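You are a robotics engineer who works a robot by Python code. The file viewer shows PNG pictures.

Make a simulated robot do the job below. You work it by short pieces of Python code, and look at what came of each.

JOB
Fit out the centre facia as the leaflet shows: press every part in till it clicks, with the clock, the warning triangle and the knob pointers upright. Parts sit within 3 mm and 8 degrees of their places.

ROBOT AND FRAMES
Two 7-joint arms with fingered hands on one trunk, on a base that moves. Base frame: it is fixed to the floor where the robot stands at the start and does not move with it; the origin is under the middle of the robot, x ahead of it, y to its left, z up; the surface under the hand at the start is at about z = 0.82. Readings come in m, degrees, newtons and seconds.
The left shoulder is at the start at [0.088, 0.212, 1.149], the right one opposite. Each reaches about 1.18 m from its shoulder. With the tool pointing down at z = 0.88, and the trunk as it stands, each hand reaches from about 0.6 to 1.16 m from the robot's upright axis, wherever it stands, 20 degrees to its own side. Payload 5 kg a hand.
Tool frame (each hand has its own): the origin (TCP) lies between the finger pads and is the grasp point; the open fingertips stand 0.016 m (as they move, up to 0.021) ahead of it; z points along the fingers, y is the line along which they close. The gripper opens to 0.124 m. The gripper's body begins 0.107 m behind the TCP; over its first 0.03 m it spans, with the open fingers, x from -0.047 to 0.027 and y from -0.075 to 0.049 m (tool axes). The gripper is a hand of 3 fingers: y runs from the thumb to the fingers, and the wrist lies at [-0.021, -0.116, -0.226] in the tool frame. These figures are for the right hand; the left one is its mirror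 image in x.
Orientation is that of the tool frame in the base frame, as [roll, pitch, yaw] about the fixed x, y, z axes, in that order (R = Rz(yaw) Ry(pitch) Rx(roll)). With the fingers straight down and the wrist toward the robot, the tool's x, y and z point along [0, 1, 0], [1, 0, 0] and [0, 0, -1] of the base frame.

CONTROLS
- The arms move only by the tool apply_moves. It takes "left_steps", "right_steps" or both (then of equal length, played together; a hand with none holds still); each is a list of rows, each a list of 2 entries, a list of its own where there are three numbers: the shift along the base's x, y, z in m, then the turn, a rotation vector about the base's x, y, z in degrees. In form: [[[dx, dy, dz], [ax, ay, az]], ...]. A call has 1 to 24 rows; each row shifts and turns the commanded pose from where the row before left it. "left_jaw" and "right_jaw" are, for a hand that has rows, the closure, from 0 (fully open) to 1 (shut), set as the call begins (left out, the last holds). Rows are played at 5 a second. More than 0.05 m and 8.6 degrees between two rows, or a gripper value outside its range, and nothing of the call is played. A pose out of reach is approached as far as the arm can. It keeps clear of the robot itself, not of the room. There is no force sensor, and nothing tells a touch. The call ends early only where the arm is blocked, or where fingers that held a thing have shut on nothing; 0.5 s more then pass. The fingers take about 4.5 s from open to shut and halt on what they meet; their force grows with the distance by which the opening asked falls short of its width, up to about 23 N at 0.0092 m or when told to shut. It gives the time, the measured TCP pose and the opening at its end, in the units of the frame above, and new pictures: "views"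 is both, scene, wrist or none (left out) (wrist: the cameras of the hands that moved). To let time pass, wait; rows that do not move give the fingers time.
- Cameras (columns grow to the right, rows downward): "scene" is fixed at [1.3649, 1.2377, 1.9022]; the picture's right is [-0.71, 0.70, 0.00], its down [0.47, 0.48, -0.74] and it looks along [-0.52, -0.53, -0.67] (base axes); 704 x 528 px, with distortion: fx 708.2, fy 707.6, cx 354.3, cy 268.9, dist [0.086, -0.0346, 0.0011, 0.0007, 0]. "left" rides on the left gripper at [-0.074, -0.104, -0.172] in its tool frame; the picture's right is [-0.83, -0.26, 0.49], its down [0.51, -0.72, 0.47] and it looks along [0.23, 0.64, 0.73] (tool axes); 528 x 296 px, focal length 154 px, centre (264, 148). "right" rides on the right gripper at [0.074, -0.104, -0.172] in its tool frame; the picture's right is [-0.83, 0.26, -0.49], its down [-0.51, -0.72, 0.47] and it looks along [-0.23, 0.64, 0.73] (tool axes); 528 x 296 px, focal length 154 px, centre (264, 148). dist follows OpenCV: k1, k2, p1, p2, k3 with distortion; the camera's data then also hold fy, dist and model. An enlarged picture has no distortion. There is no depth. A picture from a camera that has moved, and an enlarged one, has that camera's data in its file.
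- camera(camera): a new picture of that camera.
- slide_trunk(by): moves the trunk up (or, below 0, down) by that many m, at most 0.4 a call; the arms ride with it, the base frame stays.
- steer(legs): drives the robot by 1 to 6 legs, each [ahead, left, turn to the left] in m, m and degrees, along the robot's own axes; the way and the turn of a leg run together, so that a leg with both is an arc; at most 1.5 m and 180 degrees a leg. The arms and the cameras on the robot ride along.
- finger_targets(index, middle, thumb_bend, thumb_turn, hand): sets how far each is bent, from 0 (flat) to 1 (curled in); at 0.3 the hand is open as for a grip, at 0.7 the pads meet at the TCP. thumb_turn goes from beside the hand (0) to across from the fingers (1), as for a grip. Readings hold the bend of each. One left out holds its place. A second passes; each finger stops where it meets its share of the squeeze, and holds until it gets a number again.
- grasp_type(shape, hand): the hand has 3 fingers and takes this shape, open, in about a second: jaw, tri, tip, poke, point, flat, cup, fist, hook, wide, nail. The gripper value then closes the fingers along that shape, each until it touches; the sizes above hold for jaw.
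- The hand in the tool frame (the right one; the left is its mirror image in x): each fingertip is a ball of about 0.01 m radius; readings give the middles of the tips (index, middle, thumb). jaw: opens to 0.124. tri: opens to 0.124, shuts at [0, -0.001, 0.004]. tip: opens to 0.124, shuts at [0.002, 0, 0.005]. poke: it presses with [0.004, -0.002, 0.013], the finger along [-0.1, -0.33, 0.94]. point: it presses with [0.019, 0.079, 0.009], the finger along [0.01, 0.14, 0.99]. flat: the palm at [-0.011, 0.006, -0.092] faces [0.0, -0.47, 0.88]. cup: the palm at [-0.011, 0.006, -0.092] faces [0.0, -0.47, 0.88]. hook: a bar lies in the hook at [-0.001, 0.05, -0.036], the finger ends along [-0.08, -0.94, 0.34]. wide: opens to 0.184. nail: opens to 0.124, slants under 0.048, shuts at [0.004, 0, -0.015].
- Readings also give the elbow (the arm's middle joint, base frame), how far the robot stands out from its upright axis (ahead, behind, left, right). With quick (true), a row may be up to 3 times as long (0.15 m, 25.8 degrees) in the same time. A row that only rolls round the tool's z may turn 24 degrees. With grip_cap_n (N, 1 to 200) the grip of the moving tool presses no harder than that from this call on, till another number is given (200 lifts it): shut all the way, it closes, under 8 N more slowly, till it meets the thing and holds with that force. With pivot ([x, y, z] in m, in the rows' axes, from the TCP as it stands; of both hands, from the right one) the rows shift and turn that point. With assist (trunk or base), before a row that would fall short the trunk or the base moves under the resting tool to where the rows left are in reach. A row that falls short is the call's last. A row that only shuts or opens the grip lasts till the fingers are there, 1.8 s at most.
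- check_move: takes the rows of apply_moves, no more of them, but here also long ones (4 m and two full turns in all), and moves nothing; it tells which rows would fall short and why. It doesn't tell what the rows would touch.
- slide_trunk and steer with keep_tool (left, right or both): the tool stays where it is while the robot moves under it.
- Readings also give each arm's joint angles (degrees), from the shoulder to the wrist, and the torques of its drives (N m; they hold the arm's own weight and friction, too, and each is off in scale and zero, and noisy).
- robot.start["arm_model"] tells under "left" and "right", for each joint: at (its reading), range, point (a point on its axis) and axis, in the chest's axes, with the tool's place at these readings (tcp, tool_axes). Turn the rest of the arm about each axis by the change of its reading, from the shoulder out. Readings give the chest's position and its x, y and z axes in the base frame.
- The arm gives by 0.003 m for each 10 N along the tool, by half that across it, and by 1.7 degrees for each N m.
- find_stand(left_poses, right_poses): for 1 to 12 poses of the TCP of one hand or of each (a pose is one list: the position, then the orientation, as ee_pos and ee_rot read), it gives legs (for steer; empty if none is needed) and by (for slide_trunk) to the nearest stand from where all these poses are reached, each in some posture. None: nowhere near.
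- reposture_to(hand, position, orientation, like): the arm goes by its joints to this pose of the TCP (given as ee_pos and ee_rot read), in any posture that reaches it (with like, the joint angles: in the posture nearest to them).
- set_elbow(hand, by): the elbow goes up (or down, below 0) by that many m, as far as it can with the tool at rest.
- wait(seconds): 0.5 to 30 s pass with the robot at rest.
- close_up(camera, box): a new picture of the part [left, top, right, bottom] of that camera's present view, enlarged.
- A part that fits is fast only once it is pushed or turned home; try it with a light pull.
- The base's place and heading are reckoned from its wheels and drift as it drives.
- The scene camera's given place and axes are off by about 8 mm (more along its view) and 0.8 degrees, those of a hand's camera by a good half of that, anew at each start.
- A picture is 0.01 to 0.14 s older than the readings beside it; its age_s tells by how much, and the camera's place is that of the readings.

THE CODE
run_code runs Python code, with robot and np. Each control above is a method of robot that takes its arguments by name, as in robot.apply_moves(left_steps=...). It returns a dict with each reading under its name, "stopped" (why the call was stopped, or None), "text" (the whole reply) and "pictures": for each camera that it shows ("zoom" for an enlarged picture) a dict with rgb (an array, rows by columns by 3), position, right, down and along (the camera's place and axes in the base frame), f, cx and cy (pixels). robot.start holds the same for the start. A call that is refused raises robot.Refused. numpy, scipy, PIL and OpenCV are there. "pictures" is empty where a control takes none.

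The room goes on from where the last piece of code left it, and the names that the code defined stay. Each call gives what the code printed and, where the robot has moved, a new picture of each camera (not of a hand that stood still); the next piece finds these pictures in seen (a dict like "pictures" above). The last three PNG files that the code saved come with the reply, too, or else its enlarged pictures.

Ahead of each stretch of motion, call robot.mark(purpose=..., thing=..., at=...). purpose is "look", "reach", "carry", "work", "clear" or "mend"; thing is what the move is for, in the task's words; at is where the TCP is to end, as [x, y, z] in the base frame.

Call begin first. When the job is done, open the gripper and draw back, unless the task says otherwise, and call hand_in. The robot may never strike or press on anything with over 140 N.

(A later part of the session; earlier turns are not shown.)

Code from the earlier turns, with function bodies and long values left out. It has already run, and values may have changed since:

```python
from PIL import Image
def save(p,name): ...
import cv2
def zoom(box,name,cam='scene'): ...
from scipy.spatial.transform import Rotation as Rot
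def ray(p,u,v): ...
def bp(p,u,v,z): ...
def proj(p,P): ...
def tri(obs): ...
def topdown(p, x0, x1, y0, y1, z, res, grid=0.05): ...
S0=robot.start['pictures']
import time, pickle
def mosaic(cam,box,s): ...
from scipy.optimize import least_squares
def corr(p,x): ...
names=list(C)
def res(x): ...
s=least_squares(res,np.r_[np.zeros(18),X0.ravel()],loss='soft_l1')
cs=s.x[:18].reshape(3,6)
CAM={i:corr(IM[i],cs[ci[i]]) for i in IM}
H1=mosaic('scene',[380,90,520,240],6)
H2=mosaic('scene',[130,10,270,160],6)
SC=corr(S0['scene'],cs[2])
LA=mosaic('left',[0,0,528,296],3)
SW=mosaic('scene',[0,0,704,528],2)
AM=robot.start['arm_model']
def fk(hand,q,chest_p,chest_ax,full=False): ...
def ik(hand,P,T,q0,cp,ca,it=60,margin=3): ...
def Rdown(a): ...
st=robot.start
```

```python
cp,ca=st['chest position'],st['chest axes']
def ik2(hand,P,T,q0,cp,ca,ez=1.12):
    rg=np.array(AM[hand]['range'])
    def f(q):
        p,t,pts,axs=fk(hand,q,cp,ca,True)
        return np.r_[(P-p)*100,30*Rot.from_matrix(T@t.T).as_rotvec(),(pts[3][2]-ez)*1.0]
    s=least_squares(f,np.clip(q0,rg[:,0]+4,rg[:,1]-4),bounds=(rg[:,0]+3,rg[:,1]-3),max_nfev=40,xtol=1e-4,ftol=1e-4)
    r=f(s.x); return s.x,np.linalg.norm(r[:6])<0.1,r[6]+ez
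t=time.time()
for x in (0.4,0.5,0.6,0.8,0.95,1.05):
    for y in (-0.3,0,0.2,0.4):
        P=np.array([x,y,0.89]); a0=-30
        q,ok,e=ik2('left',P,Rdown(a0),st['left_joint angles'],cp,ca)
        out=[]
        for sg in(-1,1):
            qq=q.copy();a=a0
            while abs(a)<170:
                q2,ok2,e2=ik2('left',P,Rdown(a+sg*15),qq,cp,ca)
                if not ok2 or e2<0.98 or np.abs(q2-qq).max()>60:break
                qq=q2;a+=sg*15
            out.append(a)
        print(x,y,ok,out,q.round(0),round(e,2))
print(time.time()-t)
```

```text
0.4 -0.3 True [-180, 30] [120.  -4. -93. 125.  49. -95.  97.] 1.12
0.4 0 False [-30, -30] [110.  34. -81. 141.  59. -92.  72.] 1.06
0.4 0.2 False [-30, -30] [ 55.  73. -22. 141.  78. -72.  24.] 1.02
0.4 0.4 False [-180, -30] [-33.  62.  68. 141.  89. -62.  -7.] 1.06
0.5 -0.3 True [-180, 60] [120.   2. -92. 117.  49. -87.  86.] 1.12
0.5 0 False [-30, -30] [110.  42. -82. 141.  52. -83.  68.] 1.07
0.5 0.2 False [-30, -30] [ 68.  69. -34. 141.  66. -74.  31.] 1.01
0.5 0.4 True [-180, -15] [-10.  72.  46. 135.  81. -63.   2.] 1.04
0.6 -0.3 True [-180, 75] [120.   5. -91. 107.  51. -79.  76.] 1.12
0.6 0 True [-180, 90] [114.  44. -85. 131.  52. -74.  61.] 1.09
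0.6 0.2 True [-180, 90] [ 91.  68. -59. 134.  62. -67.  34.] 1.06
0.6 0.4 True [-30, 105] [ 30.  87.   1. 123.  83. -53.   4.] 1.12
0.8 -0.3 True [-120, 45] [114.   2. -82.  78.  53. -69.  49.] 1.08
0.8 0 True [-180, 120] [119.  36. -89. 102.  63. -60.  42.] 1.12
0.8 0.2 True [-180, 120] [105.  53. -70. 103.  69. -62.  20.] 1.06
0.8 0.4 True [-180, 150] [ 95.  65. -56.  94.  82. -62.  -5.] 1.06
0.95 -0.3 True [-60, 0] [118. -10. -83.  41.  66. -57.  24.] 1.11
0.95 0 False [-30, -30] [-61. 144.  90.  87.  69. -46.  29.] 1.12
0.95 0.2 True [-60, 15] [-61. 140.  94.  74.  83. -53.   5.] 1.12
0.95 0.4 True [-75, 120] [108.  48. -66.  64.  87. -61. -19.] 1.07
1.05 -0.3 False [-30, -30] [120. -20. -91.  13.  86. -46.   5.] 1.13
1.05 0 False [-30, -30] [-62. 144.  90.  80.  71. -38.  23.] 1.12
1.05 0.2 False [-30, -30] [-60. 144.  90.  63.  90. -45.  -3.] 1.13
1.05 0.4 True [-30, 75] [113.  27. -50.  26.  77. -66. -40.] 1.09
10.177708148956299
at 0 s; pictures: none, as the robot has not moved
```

```python
poses={'v1':(0.561,0.576,-74.5),'v1p':(0.961,0.54,-79.5),'v2':(0.767,0.659,14.5),'v2p':(1.12,0.57,-79.5),
'clock':(0.615,0.317,4.5),'clockp':(1.03,0.61,10.5),'clockW':(0.615,0.317,-85.5),'tri':(0.846,0.454,15.5),'trip':(1.04,0.554,10.5),
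'yel':(0.587,0.377,21),'yelp':(1.138,0.63,10.5),'gr':(0.798,0.565,-69),'blue':(0.572,0.656,43),'white':(0.68,0.48,44),'whp':(0.924,0.59,10.5),
'kA':(0.603,0.464,-110),'kAp':(1.11,0.70,25.5),'kB':(0.61,0.204,20),'kBp':(0.977,0.678,-107.5),'kC':(0.697,0.238,-35),'kCp':(1.044,0.69,42.5)}
def chest_at(bx,by,h,dz=0):
    Rz=Rot.from_euler('z',h,degrees=True).as_matrix()
    return Rz@np.array(cp)+[bx,by,dz],np.array(ca)@Rz.T
for b in [(0.11,0.89,-35),(0.2,0.92,-45),(0.25,0.98,-50),(0.15,0.8,-20)]:
    c1,c2=chest_at(*b); print(b)
    for n,(x,y,a) in poses.items():
        q,ok,e=ik2('left',np.array([x,y,0.89]),Rdown(a),[95,55,-65,100,70,-62,15],c1,c2)
        print('  ',n,ok,q.round(0),round(e,2))
```

```text
(0.11, 0.89, -35)
   v1 True [118.  46. -90. 137.  55. -68.  57.] 1.12
   v1p True [118.  45. -86.  81.  93. -53. -11.] 1.12
   v2 True [ 118.   47.  -89.  123.   55. -110.  120.] 1.12
   v2p True [115.  34. -75.  44. 101. -63. -40.] 1.1
   clock True [ 120.    3.  -90.   88.   55. -110.  119.] 1.12
   clockp True [118.  42. -87.  84.  50. -89.  89.] 1.12
   clockW True [119.  20. -89.  97.  68. -57.  32.] 1.12
   tri True [ 119.   24.  -89.   88.   52. -104.  110.] 1.12
   trip True [119.  34. -87.  76.  50. -88.  87.] 1.12
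   yel True [ 127.    4.  -99.   94.   72. -112.  143.] 1.18
   yelp True [117.  38. -82.  65.  48. -81.  75.] 1.11
   gr True [118.  53. -87. 111.  69. -57.  30.] 1.12
   blue False [ 134.   29. -104.  128.   90. -112.  169.] 1.22
   white True [ 131.   15. -104.   98.   84. -112.  159.] 1.21
   whp True [119.  42. -88.  98.  50. -97. 100.] 1.12
   kA True [119.  37. -89. 112.  86. -53.   0.] 1.12
   kAp True [118.  44. -86.  75.  49. -90.  91.] 1.12
   kB True [ 119.  -16.  -89.   54.   54. -110.  120.] 1.12
   kBp True [117.  54. -85.  77. 117. -67. -56.] 1.12
   kC True [120.   7. -89.  78.  51. -79.  75.] 1.12
   kCp True [ 118.   42.  -87.   80.   52. -105.  111.] 1.12
(0.2, 0.92, -45)
   v1 False [111.  44. -82. 141.  53. -82.  67.] 1.07
   v1p True [116.  59. -85.  99.  83. -53.   6.] 1.12
   v2 True [ 128.   50. -101.  134.   64. -112.  139.] 1.17
   v2p True [116.  56. -83.  74.  98. -55. -20.] 1.12
   clock True [ 123.    7.  -94.   93.   63. -112.  132.] 1.15
   clockp True [117.  55. -86. 101.  50. -97. 100.] 1.12
   clockW True [119.  26. -90. 106.  61. -62.  46.] 1.12
   tri True [ 119.   32.  -89.  100.   56. -112.  123.] 1.12
   trip True [118.  48. -87.  93.  50. -96.  99.] 1.12
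   yel True [ 131.    6. -102.   98.   81. -112.  156.] 1.2
   yelp True [117.  55. -85.  87.  50. -88.  88.] 1.12
   gr True [116.  62. -87. 125.  61. -62.  46.] 1.12
   blue False [ 167.    6. -137.  128.  120.  -74.  169.] 1.46
   white True [ 152.   10. -128.  105.  106.  -91.  169.] 1.36
   whp True [ 118.   51.  -88.  112.   52. -105.  111.] 1.12
   kA True [119.  42. -89. 122.  75. -54.  19.] 1.12
   kAp True [116.  60. -85.  95.  51. -99. 102.] 1.12
   kB True [ 123.  -10.  -95.   61.   66. -112.  132.] 1.15
   kBp True [113.  71. -81.  97. 111. -61. -43.] 1.12
   kC True [120.  13. -89.  87.  50. -86.  85.] 1.12
   kCp True [ 118.   56.  -87.   99.   57. -112.  124.] 1.12
(0.25, 0.98, -50)
   v1 False [118.  38. -91. 141.  49. -83.  80.] 1.12
   v1p True [113.  60. -81. 103.  76. -55.  16.] 1.11
   v2 True [ 132.   45. -105.  132.   71. -112.  149.] 1.2
   v2p True [113.  59. -80.  81.  91. -55. -10.] 1.11
   clock True [ 124.    3.  -95.   86.   65. -112.  133.] 1.15
   clockp True [ 117.   54.  -86.  104.   51. -101.  106.] 1.12
   clockW True [119.  23. -90. 102.  59. -64.  50.] 1.12
   tri True [ 122.   30.  -92.   98.   61. -112.  129.] 1.14
   trip True [ 118.   48.  -87.   95.   51. -100.  105.] 1.12
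   yel True [ 131.    3. -103.   91.   84. -112.  157.] 1.21
   yelp True [117.  56. -85.  92.  50. -93.  95.] 1.12
   gr True [117.  59. -87. 126.  57. -66.  54.] 1.12
   blue False [ 167.   -0. -138.  122.  128.  -72.  169.] 1.46
   white True [ 155.    4. -133.  100.  114.  -87.  169.] 1.38
   whp True [ 118.   50.  -88.  113.   54. -109.  118.] 1.12
   kA True [119.  39. -90. 120.  71. -56.  26.] 1.12
   kAp True [ 116.   61.  -85.   99.   52. -104.  109.] 1.12
   kB True [ 122.  -15.  -94.   50.   64. -112.  129.] 1.14
   kBp True [111.  74. -80. 104. 106. -58. -33.] 1.12
   kC True [120.  10. -89.  82.  50. -88.  87.] 1.12
   kCp True [ 125.   57.  -96.  102.   64. -112.  134.] 1.15
(0.15, 0.8, -20)
   v1 False [119.  37. -91. 141.  56. -67.  55.] 1.12
   v1p True [119.  35. -88.  85.  94. -53. -12.] 1.12
   v2 True [ 119.   37.  -90.  128.   54. -110.  119.] 1.12
   v2p True [117.  25. -80.  50. 104. -62. -40.] 1.11
   clock True [ 120.   -7.  -91.   96.   56. -112.  122.] 1.12
   clockp True [119.  32. -88.  89.  50. -88.  88.] 1.12
   clockW True [120.  10. -91. 104.  67. -58.  34.] 1.12
   tri True [ 120.   14.  -90.   95.   53. -105.  112.] 1.12
   trip True [119.  25. -88.  81.  50. -88.  88.] 1.12
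   yel True [ 128.   -7.  -98.  102.   74. -112.  147.] 1.19
   yelp True [119.  28. -87.  71.  51. -79.  76.] 1.12
   gr True [119.  43. -89. 115.  70. -56.  28.] 1.12
   blue False [ 133.   20. -101.  134.   89. -112.  169.] 1.22
   white True [ 132.    5. -102.  105.   84. -112.  161.] 1.21
   whp True [119.  32. -89. 103.  50. -97. 100.] 1.12
   kA True [119.  27. -90. 117.  86. -53.   0.] 1.12
   kAp True [119.  34. -87.  79.  50. -90.  90.] 1.12
   kB False [ 119.  -20.  -90.   74.   57. -112.  127.] 1.12
   kBp True [118.  44. -86.  80. 117. -68. -58.] 1.12
   kC True [120.  -3. -90.  87.  51. -81.  78.] 1.12
   kCp True [ 119.   33.  -88.   85.   52. -105.  111.] 1.12
at 0 s; pictures: none, as the robot has not moved
```

```python
jobs={'v1':((0.561,0.576),(0.961,0.54),-5,[10.5,-79.5,-169.5]),
'v2':((0.767,0.659),(1.12,0.57),86,[10.5]),
'clock':((0.615,0.317),(1.03,0.61),6,[10.5,-79.5]),
'tri':((0.846,0.454),(1.04,0.554),-5,[10.5,-79.5]),
'yel':((0.587,0.377),(1.138,0.63),-10.5,[10.5,-79.5]),
'gr':((0.798,0.565),(1.096,0.622),79.5,[10.5]),
'blue':((0.572,0.656),(0.965,0.598),-32.5,[10.5,-79.5]),
'white':((0.68,0.48),(0.924,0.59),-33.5,[10.5,-79.5]),
'kA':((0.603,0.464),(1.11,0.70),135.5,[0,20,40]),
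'kB':((0.61,0.204),(0.977,0.678),-127.5,[-150,-130,-110]),
'kC':((0.697,0.238),(1.044,0.69),77.5,[35])}
def marg(P,a,c1,c2):
    q,ok,e=ik2('left',np.array([*P,0.89]),Rdown(a),[115,45,-85,100,70,-62,15],c1,c2,1.16)
    if not ok: return -20
    return min(144-q[3],(q[3]-35)/2,q[5]+115,172-abs(q[6]),q[1]+23)
t=time.time()
for sx,sy,h in [(0.25,1.03,-30),(0.3,1.07,-35),(0.33,1.1,-38),(0.36,1.12,-40),(0.4,1.14,-45),(0.45,1.15,-50),(0.15,0.92,-20)]:
    off=Rot.from_euler('z',h,degrees=True).apply([0.088,0.212,0]); b=(sx-off[0],sy-off[1],h); c1,c2=chest_at(*b)
    print(np.round(b,2))
    print('   ',{n:[(a,int(marg(p0,a-d,c1,c2)),int(marg(p1,a,c1,c2))) for a in al] for n,(p0,p1,d,al) in jobs.items()})
```

```text
[  0.07   0.89 -30.  ]
    {'v1': [(10.5, 3, 20), (-79.5, 13, 16), (-169.5, 34, -20)], 'v2': [(10.5, 31, 3)], 'clock': [(10.5, 13, 18), (-79.5, 27, 11)], 'tri': [(10.5, 19, 13), (-79.5, 23, 6)], 'yel': [(10.5, 3, 6), (-79.5, 34, -20)], 'gr': [(10.5, 33, 12)], 'blue': [(10.5, -20, 23), (-79.5, 3, 19)], 'white': [(10.5, 3, 26), (-79.5, 33, 22)], 'kA': [(0, 30, 16), (20, 33, 13), (40, 35, 9)], 'kB': [(-150, 13, 0), (-130, 7, 7), (-110, -20, 13)], 'kC': [(35, 17, 18)]}
[  0.11   0.95 -35.  ]
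    {'v1': [(10.5, 3, 21), (-79.5, 13, 19), (-169.5, 35, -20)], 'v2': [(10.5, 27, 7)], 'clock': [(10.5, 12, 20), (-79.5, 26, 15)], 'tri': [(10.5, 17, 15), (-79.5, 24, 11)], 'yel': [(10.5, 3, 10), (-79.5, 33, 0)], 'gr': [(10.5, 35, 15)], 'blue': [(10.5, -20, 25), (-79.5, 3, 22)], 'white': [(10.5, 3, 22), (-79.5, 33, 25)], 'kA': [(0, 30, 19), (20, 33, 17), (40, 35, 13)], 'kB': [(-150, 11, 7), (-130, 5, 12), (-110, -20, 17)], 'kC': [(35, 15, 18)]}
[  0.13   0.99 -38.  ]
    {'v1': [(10.5, 3, 21), (-79.5, 15, 20), (-169.5, 34, -20)], 'v2': [(10.5, 26, 8)], 'clock': [(10.5, 13, 21), (-79.5, 24, 17)], 'tri': [(10.5, 15, 16), (-79.5, 24, 12)], 'yel': [(10.5, 3, 11), (-79.5, 32, 3)], 'gr': [(10.5, 35, 16)], 'blue': [(10.5, -20, 24), (-79.5, 4, 23)], 'white': [(10.5, 3, 20), (-79.5, 35, 26)], 'kA': [(0, 29, 20), (20, 33, 18), (40, 35, 14)], 'kB': [(-150, 8, 9), (-130, -20, 14), (-110, -20, 19)], 'kC': [(35, 13, 16)]}
[  0.16   1.01 -40.  ]
    {'v1': [(10.5, 3, 21), (-79.5, 15, 21), (-169.5, 34, -20)], 'v2': [(10.5, 24, 10)], 'clock': [(10.5, 12, 22), (-79.5, 23, 19)], 'tri': [(10.5, 14, 17), (-79.5, 24, 14)], 'yel': [(10.5, 3, 13), (-79.5, 31, 7)], 'gr': [(10.5, 35, 17)], 'blue': [(10.5, -20, 21), (-79.5, 5, 24)], 'white': [(10.5, 3, 18), (-79.5, 36, 27)], 'kA': [(0, 29, 22), (20, 32, 20), (40, 35, 16)], 'kB': [(-150, 6, 12), (-130, -20, 17), (-110, -20, 21)], 'kC': [(35, 12, 14)]}
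[  0.19   1.05 -45.  ]
    {'v1': [(10.5, 3, 20), (-79.5, 16, 23), (-169.5, 34, -2)], 'v2': [(10.5, 22, 12)], 'clock': [(10.5, 12, 23), (-79.5, 23, 22)], 'tri': [(10.5, 12, 18), (-79.5, 25, 17)], 'yel': [(10.5, 3, 16), (-79.5, 30, 11)], 'gr': [(10.5, 35, 19)], 'blue': [(10.5, -20, 19), (-79.5, 6, 26)], 'white': [(10.5, 3, 16), (-79.5, 35, 29)], 'kA': [(0, 29, 24), (20, 32, 22), (40, 35, 14)], 'kB': [(-150, 4, 15), (-130, -20, 20), (-110, -20, 24)], 'kC': [(35, 11, 11)]}
[  0.23   1.08 -50.  ]
    {'v1': [(10.5, 3, 16), (-79.5, 16, 26), (-169.5, 35, 5)], 'v2': [(10.5, 18, 16)], 'clock': [(10.5, 10, 20), (-79.5, 23, 25)], 'tri': [(10.5, 10, 21), (-79.5, 27, 21)], 'yel': [(10.5, 3, 20), (-79.5, 30, 17)], 'gr': [(10.5, 31, 22)], 'blue': [(10.5, -20, 15), (-79.5, 6, 29)], 'white': [(10.5, 3, 13), (-79.5, 32, 32)], 'kA': [(0, 30, 28), (20, 33, 20), (40, 36, 10)], 'kB': [(-150, 3, 20), (-130, -20, 24), (-110, -20, 28)], 'kC': [(35, 11, 8)]}
[-1.0e-02  7.5e-01 -2.0e+01]
    {'v1': [(10.5, 4, 17), (-79.5, 14, 9), (-169.5, 34, -20)], 'v2': [(10.5, 34, -11)], 'clock': [(10.5, 16, 13), (-79.5, 29, 0)], 'tri': [(10.5, 22, 8), (-79.5, 20, -20)], 'yel': [(10.5, 5, -7), (-79.5, 35, -20)], 'gr': [(10.5, 30, 4)], 'blue': [(10.5, 3, 20), (-79.5, 5, 11)], 'white': [(10.5, 3, 24), (-79.5, 32, 16)], 'kA': [(0, 29, 6), (20, 33, 4), (40, 35, -1)], 'kB': [(-150, 20, -20), (-130, 15, -20), (-110, 9, 0)], 'kC': [(35, 21, 12)]}
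at 0 s; pictures: none, as the robot has not moved
```

```python
def RM(e): return Rot.from_euler('xyz',e,degrees=True).as_matrix()
last=dict(robot.start)
def rows_between(P0,R0,wps,step=0.04,rstep=7.5):
    rows=[]
    for P1,R1,*opt in wps:
        P1=np.array(P1,float); s=opt[0] if opt else step
        rv=np.degrees(Rot.from_matrix(R1@R0.T).as_rotvec()); d=P1-P0
        n=int(max(1,np.ceil(np.linalg.norm(d)/s-1e-6),np.ceil(np.linalg.norm(rv)/rstep)))
        rows+=[[(d/n).tolist(),(rv/n).tolist()]]*n; P0,R0=P1,R1
    return rows
rr=rows_between(np.array(st['right_ee_pos']),RM(st['right_ee_rot']),[([0.55,-0.50,1.16],Rdown(0))],0.045)
print(len(rr),robot.check_move(right_steps=rr)['text'])
```

```text
14 every row is in reach
right fingertips at the last pose, as now bent (base frame): [[0.622, -0.49, 1.156], [0.623, -0.515, 1.155], [0.479, -0.499, 1.158]]
at 0 s; pictures: scene
```

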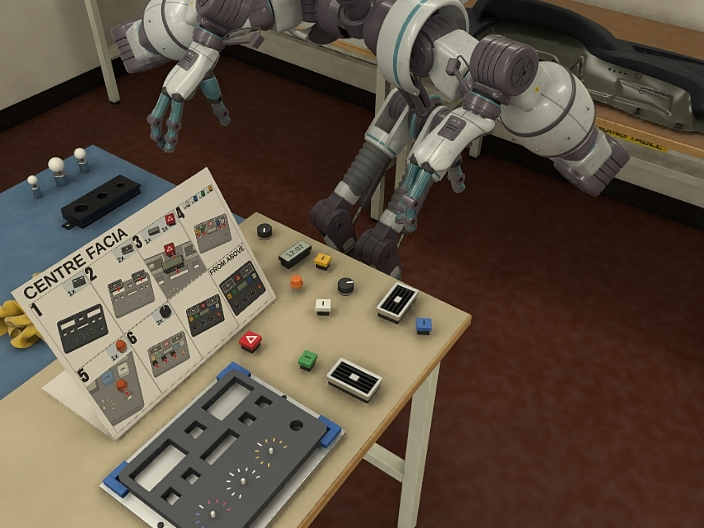

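```python
robot.mark(purpose='clear',thing='leaflet (idle right hand to the side before driving)',at=[0.55,-0.50,1.16])
r=robot.apply_moves(right_steps=rr); last=r; print(r['text'])
```

```text
time_s: 3.5
left_ee_pos: [0.5467, 0.6161, 1.1423]
left_ee_rot: [-180.0, 0.0, 89.8]
left_opening: 0.1236
left_shape: jaw
left_bend: [0.3, 0.3, 0.3, 0.97]
left_fingertips: [[-0.0089, 0.0711, 0.0041], [0.0167, 0.0707, 0.0051], [0.0, -0.0717, 0.0021]]
left_joint angles: [31.3, 77.0, 43.5, 109.8, 81.8, -97.2, 10.7]
left_joint torques: [13.83, 53.65, 14.32, 4.27, 0.45, 1.21, -0.52]
left_elbow: [0.1127, 0.6839, 1.0663]
right_ee_pos: [0.551, -0.4996, 1.1598]
right_ee_rot: [180.0, -0.1, 90.0]
right_opening: 0.1236
right_shape: jaw
right_bend: [0.3, 0.3, 0.3, 0.97]
right_fingertips: [[0.0092, 0.0711, 0.0038], [-0.0158, 0.0716, 0.005], [0.0002, -0.0722, 0.002]]
right_joint angles: [122.8, 93.7, -57.1, 120.2, 89.9, -85.2, 27.2]
right_joint torques: [17.47, -0.64, 12.52, -2.54, -0.34, 0.64, 0.85]
right_elbow: [0.0866, -0.6907, 1.1695]
right joints allow a turn about the tool's z of: [50.0, -110.0]
trunk travel left (down, up): [-0.341, 0.223]
robot x, y, heading: [-0.0004, 0.0005, 0.1]
stands out: [0.647, 0.286, 0.759, 0.77]
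chest position: [0.0713, -0.0, 1.1612]
chest axes: [[0.839, -0.0001, -0.5441], [-0.0001, 1.0, -0.0004], [0.5441, 0.0004, 0.839]]
at 3 s; pictures: scene, right
```

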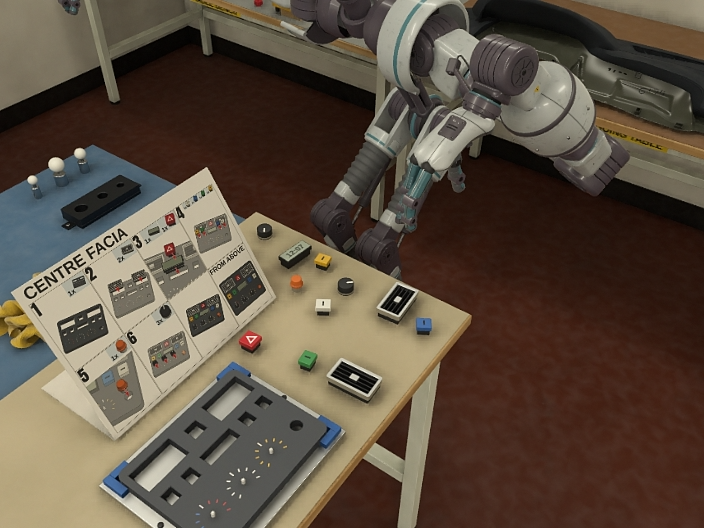

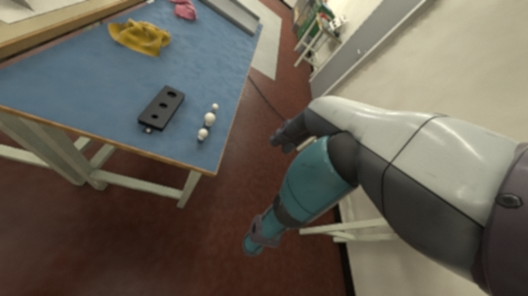

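```python
robot.mark(purpose='reach',thing='air vent (drive to the stand at the table corner)',at=[0.963,1.13,1.143])
r=robot.steer(legs=[[-0.209,1.021,-40]]); last=r; print(r['text'])
```

```text
time_s: 12.8
left_ee_pos: [0.9641, 1.1636, 1.1436]
left_ee_rot: [-179.9, 0.0, 51.1]
left_opening: 0.1236
left_shape: jaw
left_bend: [0.3, 0.3, 0.3, 0.97]
left_fingertips: [[-0.0089, 0.0711, 0.0041], [0.0167, 0.0707, 0.0051], [0.0, -0.0717, 0.0021]]
left_joint angles: [31.3, 77.0, 43.5, 109.8, 81.8, -97.2, 10.7]
left_joint torques: [14.05, 52.84, 14.23, 3.98, 0.42, 1.29, -0.58]
left_elbow: [0.6702, 1.4911, 1.0649]
right_ee_pos: [0.267, 0.2942, 1.159]
right_ee_rot: [180.0, 0.0, 51.1]
right_opening: 0.1236
right_shape: jaw
right_bend: [0.3, 0.3, 0.3, 0.97]
right_fingertips: [[0.0092, 0.0711, 0.0038], [-0.0158, 0.0716, 0.005], [0.0002, -0.0722, 0.002]]
right_joint angles: [122.8, 93.6, -57.1, 120.3, 89.8, -85.2, 27.3]
right_joint torques: [17.3, -1.37, 12.59, -4.49, -0.5, 0.8, 0.88]
right_elbow: [-0.2149, 0.4351, 1.1693]
trunk travel left (down, up): [-0.342, 0.221]
robot x, y, heading: [0.1512, 1.0288, -39.1]
stands out: [0.647, 0.286, 0.759, 0.77]
chest position: [0.2079, 0.9839, 1.162]
chest axes: [[0.6527, -0.5272, -0.5441], [0.6283, 0.778, -0.0001], [0.4233, -0.3418, 0.839]]
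cut short: leg 1
at 13 s; pictures: scene, right, left
```

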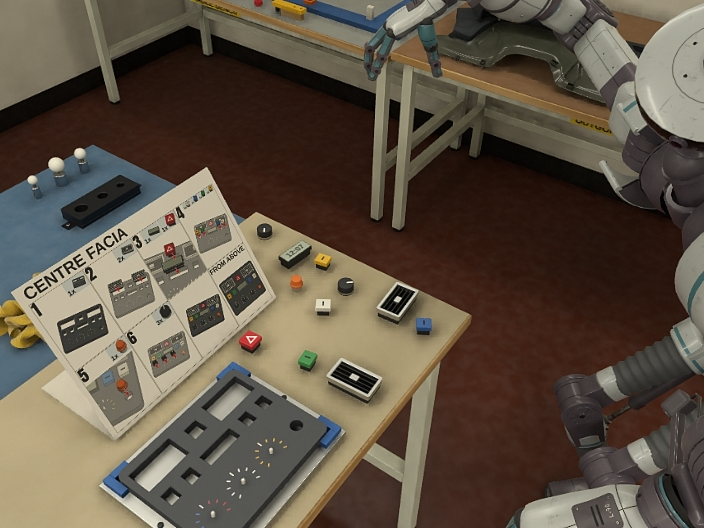

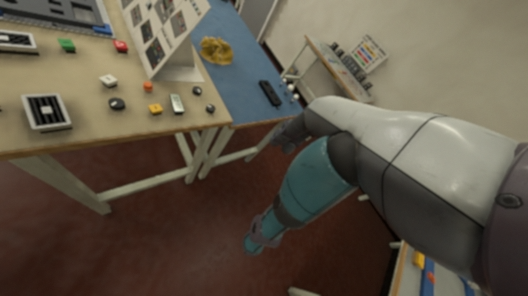

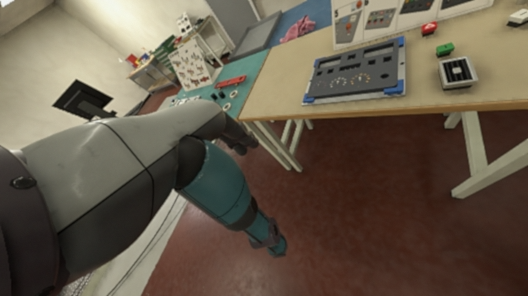

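```python
print(r['stopped'])
def toolpose(r,h='left'): return np.array(r[h+'_ee_pos']),RM(r[h+'_ee_rot'])
L1=mosaic('left',[290,0,528,120],6); R1=mosaic('right',[0,0,240,140],6)
save(L1,'a.png'); save(R1,'b.png')
def Rz(a): return Rot.from_euler('z',a,degrees=True).as_matrix()
def rect(p,c,R,w,h,res):
    # picture of the plane through c with axes R[:,0] (to the right), R[:,1] (up)
    xs=np.arange(-w,w+res/2,res); ys=np.arange(h,-h-res/2,-res); X,Y=np.meshgrid(xs,ys)
    P=np.array(c)+X[...,None]*R[:,0]+Y[...,None]*R[:,1]
    uv=proj(p,P).astype(np.float32)
    return cv2.remap(p['rgb'],uv[...,0],uv[...,1],cv2.INTER_CUBIC),X,Y
Fc=np.array([1.0443,0.6898,0.8894]);FR=Rz(10.5)
im,X,Y=rect(CAM['SB'],Fc+FR@[0,-0.06,0],FR,0.15,0.115,0.0002)
g=im.max(2).astype(float)
n,lab,stt,cen=cv2.connectedComponentsWithStats((g>130).astype(np.uint8))
for i in range(1,n):
    if 150<stt[i,4]<700:
        m=lab==i; x,y=X[m].mean(),Y[m].mean()-0.06; k=round(x/0.0677); dx=x-k*0.0677
        print(k,round(x*1e3,2),round(y*1e3,2),round(np.hypot(dx,y)*1e3,2),round(np.degrees(np.arctan2(dx,-y)),1),stt[i,4])
Image.fromarray(np.clip(im.astype(float)*1.8,0,255).astype(np.uint8)).save('c.png')
```

```text
None
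-1 -88.63 12.46 24.35 -120.8 305
-1 -46.99 12.26 24.07 120.6 307
0 -20.9 12.45 24.33 -120.8 307
0 20.7 12.3 24.08 120.7 307
1 46.83 12.49 24.32 -120.9 294
-1 -91.83 0.47 24.14 -91.1 325
0 -24.1 0.6 24.11 -91.4 308
1 43.6 0.6 24.11 -91.4 309
-1 -43.9 0.4 23.8 91.0 326
0 23.8 0.4 23.8 91.0 319
1 90.61 0.43 22.91 91.1 188
-1 -88.51 -11.62 23.83 -60.8 284
-1 -46.92 -11.78 23.89 60.5 286
0 -20.79 -11.57 23.79 -60.9 287
0 20.78 -11.74 23.87 60.5 284
1 46.83 -11.56 23.86 -61.0 273
1 88.43 -11.66 23.79 60.7 245
-1 -79.69 -20.48 23.73 -30.3 309
-1 -55.77 -20.49 23.71 30.2 309
0 -12.0 -20.49 23.74 -30.4 310
0 11.92 -20.46 23.67 30.2 314
1 55.71 -20.4 23.67 -30.5 291
1 79.61 -20.35 23.58 30.3 269
-1 -67.8 -25.11 25.11 -0.2 485
0 -0.19 -25.11 25.11 -0.4 485
1 67.53 -24.94 24.94 -0.4 458
2 135.01 -136.61 136.61 -0.2 381
at 13 s; pictures: a.png, b.png, c.png
```

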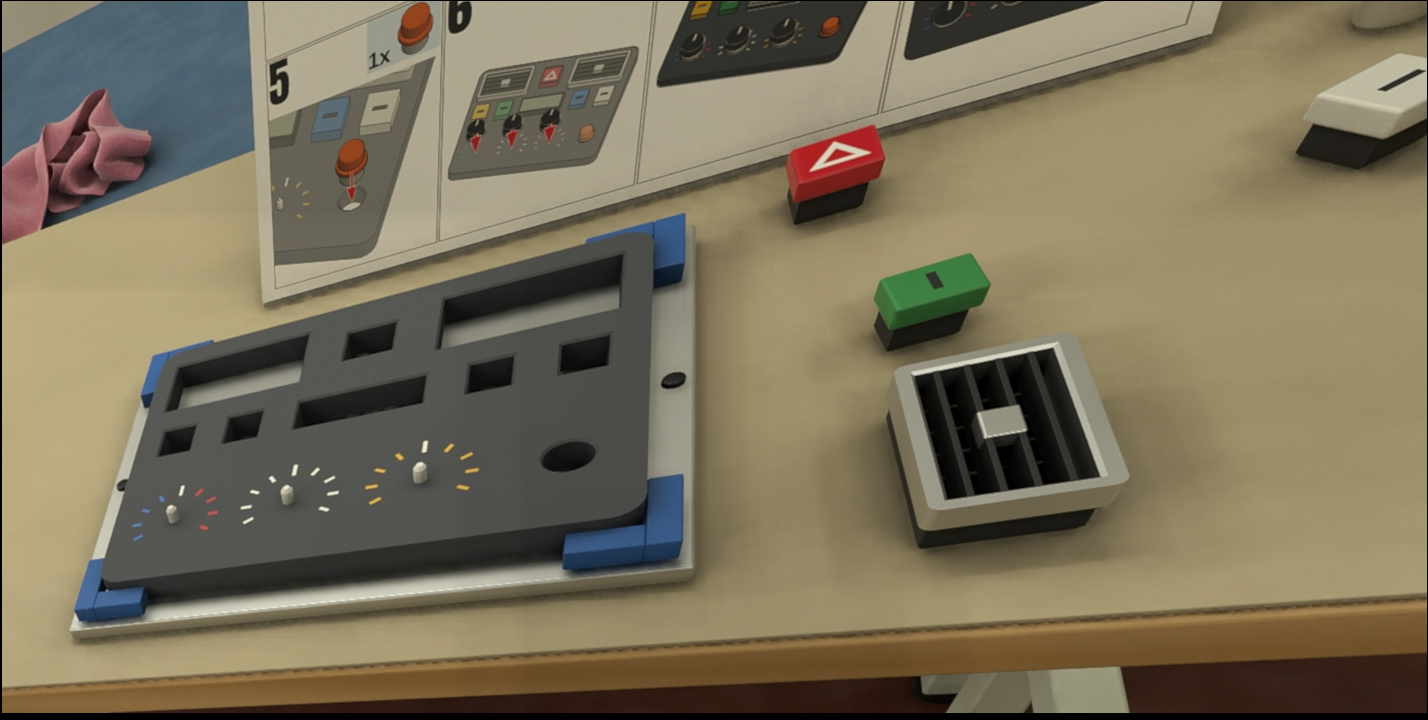

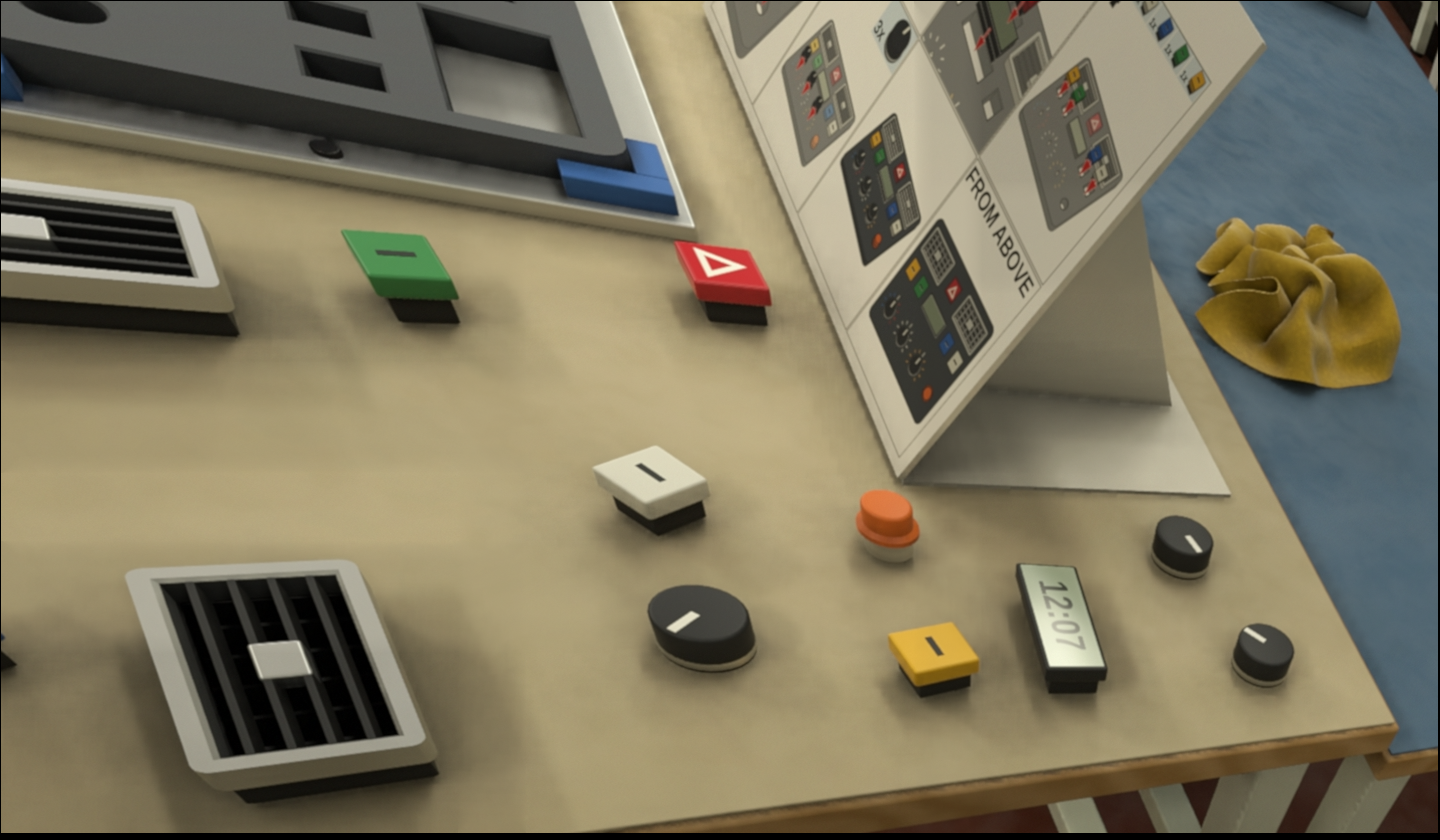

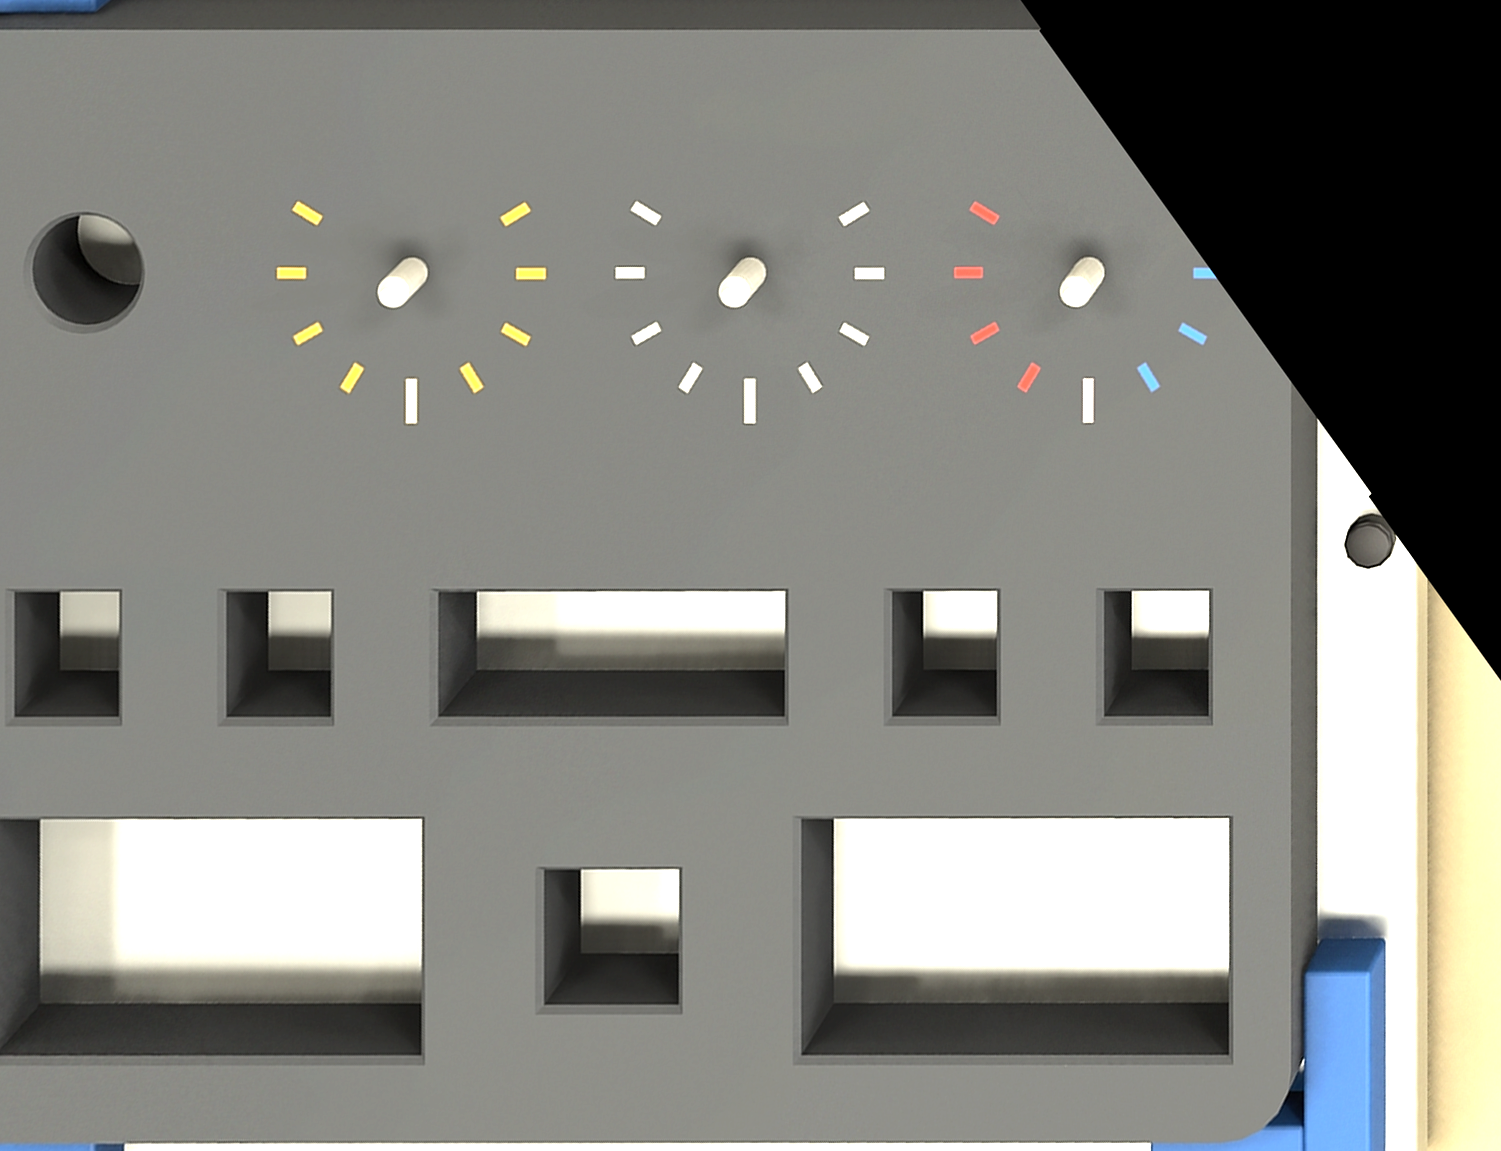

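```python
from scipy.ndimage import gaussian_filter1d, map_coordinates
from scipy.signal import find_peaks
Fc=np.array([1.0443,0.6898,0.8894])+FR@[-0.0001,0.00045,0]
def prof_edges(p,c,R,L,w,res=0.00005,thr=0.25):
    im,X,Y=rect(p,c,R,L,w,res); g=im.astype(float).mean(0)
    d=np.linalg.norm(gaussian_filter1d(g,2,axis=0,order=1),axis=1)/1.73; sg=np.sign(gaussian_filter1d(g.mean(1),2,order=1))
    pk,_=find_peaks(d,height=thr,prominence=thr*0.8)
    return [(X[0,i],d[i]*sg[i]) for i in pk]
H0={'white':(-0.1372,-0.077,0.0235,0.0275),'blue':(-0.0947,-0.077,0.0235,0.0275),'clock':(-0.028,-0.077,0.072,0.0275),'green':(0.0386,-0.077,0.0235,0.0275),'yellow':(0.081,-0.077,0.0235,0.0275),
'v1':(-0.1089,-0.1336,0.088,0.05),'tri':(-0.028,-0.1336,0.0295,0.0295),'v2':(0.0528,-0.1336,0.088,0.05),'light':(-0.133,0,0.0245,0.0245)}
for n,(u,v,w,h) in H0.items():
    c=Fc+FR@[u,v,0]; ww=0.006 if n!='light' else 0.001
    print(n,'u',[(round((x+u)*1e3,2),round(d,1)) for x,d in prof_edges(CAM['SB'],c,FR,w/2+0.002,ww) if abs(x)>w/2-0.003])
    print(n,'v',[(round((x+v)*1e3,2),round(d,1)) for x,d in prof_edges(CAM['SB'],c,FR@Rz(90),h/2+0.002,ww) if abs(x)>h/2-0.003])
```

```text
white u [(np.float64(-149.0), np.float64(-0.7)), (np.float64(-147.65), np.float64(0.8)), (np.float64(-147.1), np.float64(-4.6)), (np.float64(-146.55), np.float64(0.7)), (np.float64(-126.7), np.float64(-0.6)), (np.float64(-126.2), np.float64(2.4)), (np.float64(-125.6), np.float64(2.8)), (np.float64(-125.05), np.float64(-0.5))]
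white v [(np.float64(-91.2), np.float64(0.3)), (np.float64(-90.65), np.float64(-1.8)), (np.float64(-90.1), np.float64(0.3)), (np.float64(-89.25), np.float64(0.8)), (np.float64(-88.7), np.float64(-4.7)), (np.float64(-88.2), np.float64(0.8)), (np.float64(-64.15), np.float64(0.4)), (np.float64(-63.65), np.float64(-2.2)), (np.float64(-63.15), np.float64(3.1)), (np.float64(-62.6), np.float64(-0.5))]
blue u [(np.float64(-106.6), np.float64(-0.8)), (np.float64(-105.25), np.float64(0.9)), (np.float64(-104.75), np.float64(-4.8)), (np.float64(-104.2), np.float64(0.7)), (np.float64(-84.3), np.float64(-0.6)), (np.float64(-83.8), np.float64(2.7)), (np.float64(-83.15), np.float64(3.1)), (np.float64(-82.65), np.float64(-0.6))]
blue v [(np.float64(-91.15), np.float64(0.3)), (np.float64(-90.65), np.float64(-1.9)), (np.float64(-90.15), np.float64(0.3)), (np.float64(-89.25), np.float64(0.8)), (np.float64(-88.75), np.float64(-4.9)), (np.float64(-88.2), np.float64(0.8)), (np.float64(-64.15), np.float64(0.9)), (np.float64(-63.65), np.float64(-4.5)), (np.float64(-63.1), np.float64(4.0)), (np.float64(-62.6), np.float64(-0.6))]
clock u [(np.float64(-64.15), np.float64(-0.7)), (np.float64(-62.85), np.float64(0.7)), (np.float64(-62.35), np.float64(-4.5)), (np.float64(-61.85), np.float64(0.9)), (np.float64(6.5), np.float64(-0.4)), (np.float64(6.95), np.float64(1.2)), (np.float64(7.3), np.float64(-0.8)), (np.float64(7.7), np.float64(3.8)), (np.float64(8.2), np.float64(-0.6))]
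clock v [(np.float64(-91.1), np.float64(0.4)), (np.float64(-90.6), np.float64(-2.0)), (np.float64(-90.1), np.float64(0.3)), (np.float64(-89.2), np.float64(0.9)), (np.float64(-88.7), np.float64(-4.8)), (np.float64(-88.15), np.float64(0.8)), (np.float64(-64.55), np.float64(-0.4)), (np.float64(-64.15), np.float64(3.3)), (np.float64(-63.65), np.float64(-17.3)), (np.float64(-63.15), np.float64(6.0)), (np.float64(-62.65), np.float64(-0.7))]
green u [(np.float64(26.75), np.float64(-1.2)), (np.float64(27.95), np.float64(0.9)), (np.float64(28.4), np.float64(-5.1)), (np.float64(28.9), np.float64(0.7)), (np.float64(48.9), np.float64(-0.7)), (np.float64(49.35), np.float64(3.2)), (np.float64(49.75), np.float64(-1.2)), (np.float64(50.15), np.float64(4.2)), (np.float64(50.6), np.float64(-0.7))]
green v [(np.float64(-91.05), np.float64(0.3)), (np.float64(-90.55), np.float64(-2.1)), (np.float64(-90.05), np.float64(0.3)), (np.float64(-89.1), np.float64(0.9)), (np.float64(-88.6), np.float64(-5.1)), (np.float64(-88.1), np.float64(0.8)), (np.float64(-64.5), np.float64(-0.4)), (np.float64(-64.05), np.float64(2.4)), (np.float64(-63.55), np.float64(-13.0)), (np.float64(-63.05), np.float64(6.2)), (np.float64(-62.55), np.float64(-0.8))]
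yellow u [(np.float64(69.15), np.float64(-1.4)), (np.float64(70.4), np.float64(0.9)), (np.float64(70.8), np.float64(-5.3)), (np.float64(71.25), np.float64(0.6)), (np.float64(91.3), np.float64(-0.6)), (np.float64(91.75), np.float64(3.1)), (np.float64(92.15), np.float64(-1.2)), (np.float64(92.6), np.float64(4.4)), (np.float64(93.0), np.float64(-0.8))]
yellow v [(np.float64(-91.0), np.float64(0.5)), (np.float64(-90.5), np.float64(-2.3)), (np.float64(-90.0), np.float64(0.3)), (np.float64(-89.1), np.float64(1.0)), (np.float64(-88.6), np.float64(-5.1)), (np.float64(-88.1), np.float64(0.8)), (np.float64(-64.4), np.float64(-0.3)), (np.float64(-64.0), np.float64(2.7)), (np.float64(-63.55), np.float64(-15.9)), (np.float64(-63.05), np.float64(6.0)), (np.float64(-62.55), np.float64(-0.7))]
v1 u [(np.float64(-153.05), np.float64(-0.3)), (np.float64(-151.7), np.float64(0.8)), (np.float64(-151.15), np.float64(-4.3)), (np.float64(-150.6), np.float64(0.9)), (np.float64(-66.55), np.float64(-0.3)), (np.float64(-66.15), np.float64(2.4)), (np.float64(-65.65), np.float64(-14.4)), (np.float64(-65.1), np.float64(5.3)), (np.float64(-64.55), np.float64(-0.6))]
v1 v [(np.float64(-158.45), np.float64(-1.3)), (np.float64(-157.05), np.float64(0.6)), (np.float64(-156.45), np.float64(-4.3)), (np.float64(-155.9), np.float64(0.9)), (np.float64(-110.1), np.float64(-0.4)), (np.float64(-109.7), np.float64(3.1)), (np.float64(-109.2), np.float64(-16.1)), (np.float64(-108.7), np.float64(5.8)), (np.float64(-108.2), np.float64(-0.7))]
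tri u [(np.float64(-42.95), np.float64(-1.2)), (np.float64(-41.7), np.float64(0.9)), (np.float64(-41.2), np.float64(-4.6)), (np.float64(-40.65), np.float64(0.7)), (np.float64(-14.75), np.float64(-0.3)), (np.float64(-14.25), np.float64(0.8)), (np.float64(-13.95), np.float64(-0.5)), (np.float64(-13.5), np.float64(3.7)), (np.float64(-13.0), np.float64(-0.6))]
tri v [(np.float64(-148.8), np.float64(0.4)), (np.float64(-148.25), np.float64(-1.9)), (np.float64(-147.75), np.float64(0.3)), (np.float64(-146.8), np.float64(0.9)), (np.float64(-146.3), np.float64(-4.9)), (np.float64(-145.75), np.float64(0.8)), (np.float64(-119.75), np.float64(2.5)), (np.float64(-119.25), np.float64(-12.4)), (np.float64(-118.7), np.float64(5.0)), (np.float64(-118.25), np.float64(-0.7))]
v2 u [(np.float64(8.55), np.float64(-0.8)), (np.float64(9.75), np.float64(0.8)), (np.float64(10.25), np.float64(-4.4)), (np.float64(10.75), np.float64(0.7)), (np.float64(95.0), np.float64(-0.5)), (np.float64(95.35), np.float64(3.5)), (np.float64(95.8), np.float64(-19.8)), (np.float64(96.3), np.float64(2.9)), (np.float64(96.65), np.float64(3.5)), (np.float64(97.05), np.float64(-0.6))]
v2 v [(np.float64(-158.9), np.float64(0.3)), (np.float64(-158.35), np.float64(-1.7)), (np.float64(-157.85), np.float64(0.3)), (np.float64(-156.9), np.float64(0.9)), (np.float64(-156.35), np.float64(-4.9)), (np.float64(-155.85), np.float64(0.8)), (np.float64(-110.0), np.float64(-0.5)), (np.float64(-109.55), np.float64(4.0)), (np.float64(-109.05), np.float64(-20.3)), (np.float64(-108.55), np.float64(6.8)), (np.float64(-108.1), np.float64(-0.9))]
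light u [(np.float64(-145.4), np.float64(-0.7)), (np.float64(-143.95), np.float64(0.9)), (np.float64(-143.45), np.float64(-4.9)), (np.float64(-142.9), np.float64(0.5)), (np.float64(-122.2), np.float64(-0.3)), (np.float64(-121.7), np.float64(2.3)), (np.float64(-121.05), np.float64(3.0)), (np.float64(-120.55), np.float64(-0.5))]
light v [(np.float64(-12.55), np.float64(0.3)), (np.float64(-12.1), np.float64(-2.1)), (np.float64(-11.6), np.float64(0.3)), (np.float64(-10.75), np.float64(0.9)), (np.float64(-10.25), np.float64(-5.2)), (np.float64(-9.8), np.float64(1.0)), (np.float64(10.55), np.float64(0.5)), (np.float64(11.1), np.float64(0.8)), (np.float64(11.65), np.float64(-5.5)), (np.float64(12.2), np.float64(4.5)), (np.float64(12.75), np.float64(-0.7))]
at 13 s; pictures: none, as the robot has not moved
```

```python
np.set_printoptions(suppress=True,linewidth=170,legacy='1.25')
HOLE={'white':(-137.3,-76.9,21,25),'blue':(-94.9,-76.9,21,25),'clock':(-28.2,-76.9,69.4,25),'green':(38.45,-76.9,21,25),'yellow':(80.88,-76.9,21,25),
'v1':(-109.05,-133.55,85.5,47.25),'tri':(-28.2,-133.55,27,27),'v2':(52.6,-133.55,85.5,47.25),'light':(-133.25,0,21.9,21.9),'s1':(-67.7,0,6,6),'s2':(0,0,6,6),'s3':(67.7,0,6,6)}
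FYAW=10.53;FR=Rz(FYAW)
FEAT={}
for k in(-1,0,1):
    for a in range(-120,121,30):
        rr_=0.0255 if a==0 else 0.02397
        FEAT['t%d_%d'%(k,a)]=dict(P=Fc+FR@[k*0.0677+rr_*np.sin(np.radians(a)),-rr_*np.cos(np.radians(a)),0],yaw=FYAW+a+90,L=0.009 if a==0 else 0.006,W=0.0022,pol=1,fix=True)
D=dict(zip(names,s.x[18:].reshape(-1,3))) if False else None
for n,P,yaw in [('white',[0.6807,0.4798,0.8875],44),('yellow',[0.5872,0.3768,0.8876],21),('green',[0.798,0.5648,0.8875],111),('blue',[0.572,0.6558,0.8876],43)]:
    FEAT[n]=dict(P=np.array(P),yaw=yaw,L=0.012,W=0.0036,pol=-1,fix=False)
for n,P,yaw in [('kA',[0.5952,0.4689,0.8837],145),('kB',[0.6166,0.211,0.8837],48),('kC',[0.6876,0.2347,0.8837],203)]:
    FEAT[n]=dict(P=np.array(P),yaw=yaw,L=0.013,W=0.0036,pol=1,fix=False,m=0.0012)
FEAT['tri']=dict(P=np.array([0.8456,0.4559,0.8876]),yaw=15.5,L=0.022,W=0.022,pol=1,fix=False,ch=1,area=0.00016,m=0.002)
def blob(p,f,P=None,dbg=False):
    P=f['P'] if P is None else P; R=f.get('R',Rz(f['yaw'])); m=f.get('m',0.0025)
    uv=proj(p,P); h,w=p['rgb'].shape[:2]
    if (P-p['position'])@p['along']<0.05 or not(12<uv[0]<w-16 and 8<uv[1]<h-16): return None
    for it in range(2):
        im,X,Y=rect(p,P,R,f['L']/2+m,f['W']/2+0.0025,0.0001)
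        if (im.max(2)==0).mean()>0.01: return None
        g=(im[...,f['ch']] if 'ch' in f else im.max(2)).astype(float)*f['pol']
        bg=np.median(np.r_[g[0],g[-1]]); fg=np.percentile(g,93)
        if fg-bg<20: return None
        n,lab,stt,cen=cv2.connectedComponentsWithStats((g>(bg+fg)/2).astype(np.uint8))
        if n<2: return None
        i=1+np.argmax(stt[1:,4]); mk=lab==i
        P=P+R@[X[mk].mean(),Y[mk].mean(),0]
    A=stt[i,4]*1e-8/f.get('area',f['L']*f['W'])
    if dbg: print(A)
    if not 0.65<A<1.5 or mk[0].any() or mk[-1].any() or mk[:,0].any() or mk[:,-1].any(): return None
    return proj(p,P)
def pnp(p,obs,prior=(0.02,2)):
    def f(x):
        c=corr(p,x); return np.r_[np.concatenate([(proj(c,P)-uv)/0.3 for P,uv in obs]),x[:3]/prior[0],x[3:]/np.radians(prior[1])]
    s=least_squares(f,np.zeros(6),loss='soft_l1',x_scale=[1e-3]*6); return corr(p,s.x),s
CAM['L1'],_=pnp(L1,[(FEAT['t-1_0']['P'],(425,446)),(FEAT['t0_0']['P'],(295,470)),(FEAT['t1_0']['P'],(181,490)),(FEAT['green']['P'],(934,280)),(FEAT['tri']['P'],(838,158)),(FEAT['white']['P'],(1403,80)),(np.array([0.7672,0.6587,0.8872]),(1000,420))])
CAM['R1'],_=pnp(R1,[(FEAT[n]['P'],uv) for n,uv in dict(green=(395,253),tri=(716,263),white=(650,472),yellow=(934,646),kA=(683,622),kB=(1255,635),kC=(1193,543)).items()])
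OBS={i:{n:blob(CAM[i],f) for n,f in FEAT.items()} for i in CAM}
OBS={i:{n:v for n,v in o.items() if v is not None} for i,o in OBS.items()}
for i in OBS: print(i,len(OBS[i]),[n for n in OBS[i] if n[0]!='t' or n=='tri'])
free=[n for n in FEAT if not FEAT[n]['fix']]; ci={'L0':0,'R0':1,'SA':2,'SB':2,'L1':3,'R1':4}
def res(x,show=False):
    cs=x[:30].reshape(5,6); D={n:FEAT[n]['P'] for n in FEAT}; D.update({n:FEAT[n]['P']+d for n,d in zip(free,x[30:].reshape(-1,3))}); r=[]
    for i in OBS:
        c=corr(CAM[i],cs[ci[i]]); e=np.array([proj(c,D[n])-uv for n,uv in OBS[i].items()]); r+=list(e.ravel()/0.2)
        if show: print(i,np.sqrt((e**2).mean()).round(2),np.abs(e).max().round(2))
    for g in(['white','yellow','green','blue'],['kA','kB','kC']):
        zz=np.array([D[n][2] for n in g]); r+=list((zz-zz.mean())/0.00003)
    return np.array(r)
s=least_squares(res,np.zeros(30+3*len(free)),loss='soft_l1',x_scale=1e-3); res(s.x,True)
print((s.x[:30].reshape(5,6)*1e3).round(1))
for i in CAM: CAM[i]=corr(CAM[i],s.x[:30].reshape(5,6)[ci[i]])
for n,d in zip(free,s.x[30:].reshape(-1,3)): FEAT[n]['P']=FEAT[n]['P']+d; print(n,FEAT[n]['P'].round(4),(d*1e3).round(2))
```

```text
L0 30 ['white', 'yellow', 'green', 'blue', 'kA', 'kB', 'kC', 'tri']
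R0 32 ['white', 'yellow', 'green', 'kB', 'kC', 'tri']
SA 7 ['white', 'yellow', 'green', 'blue', 'kA', 'kB', 'tri']
SB 26 ['green']
L1 29 ['green', 'tri']
R1 7 ['white', 'yellow', 'green', 'kA', 'kB', 'kC', 'tri']
L0 0.09 0.23
R0 0.2 0.54
SA 0.07 0.14
SB 0.27 0.71
L1 0.1 0.22
R1 0.07 0.17
[[-1.7  0.4 -2.1 -1.5 -3.9 -0.6]
 [-1.6  1.1 -0.9 -1.9 -3.5 -0.5]
 [ 2.2 -2.9 -0.3  2.3  2.1 -0.6]
 [ 5.7 -2.5  3.2  6.   6.7 -5.3]
 [-1.2  0.1 -2.  -0.7 -2.8  0.2]]
white [0.6804 0.4795 0.8872] [-0.3  -0.3  -0.27]
yellow [0.5871 0.3767 0.8872] [-0.14 -0.05 -0.37]
green [0.7977 0.5645 0.8872] [-0.28 -0.27 -0.27]
blue [0.5715 0.6553 0.8872] [-0.47 -0.46 -0.37]
kA [0.5947 0.4687 0.8834] [-0.48 -0.22 -0.31]
kB [0.6163 0.2112 0.8834] [-0.29  0.2  -0.3 ]
kC [0.6874 0.2348 0.8834] [-0.2   0.09 -0.3 ]
tri [0.8454 0.4557 0.8873] [-0.16 -0.22 -0.34]
at 13 s; pictures: none, as the robot has not moved
```

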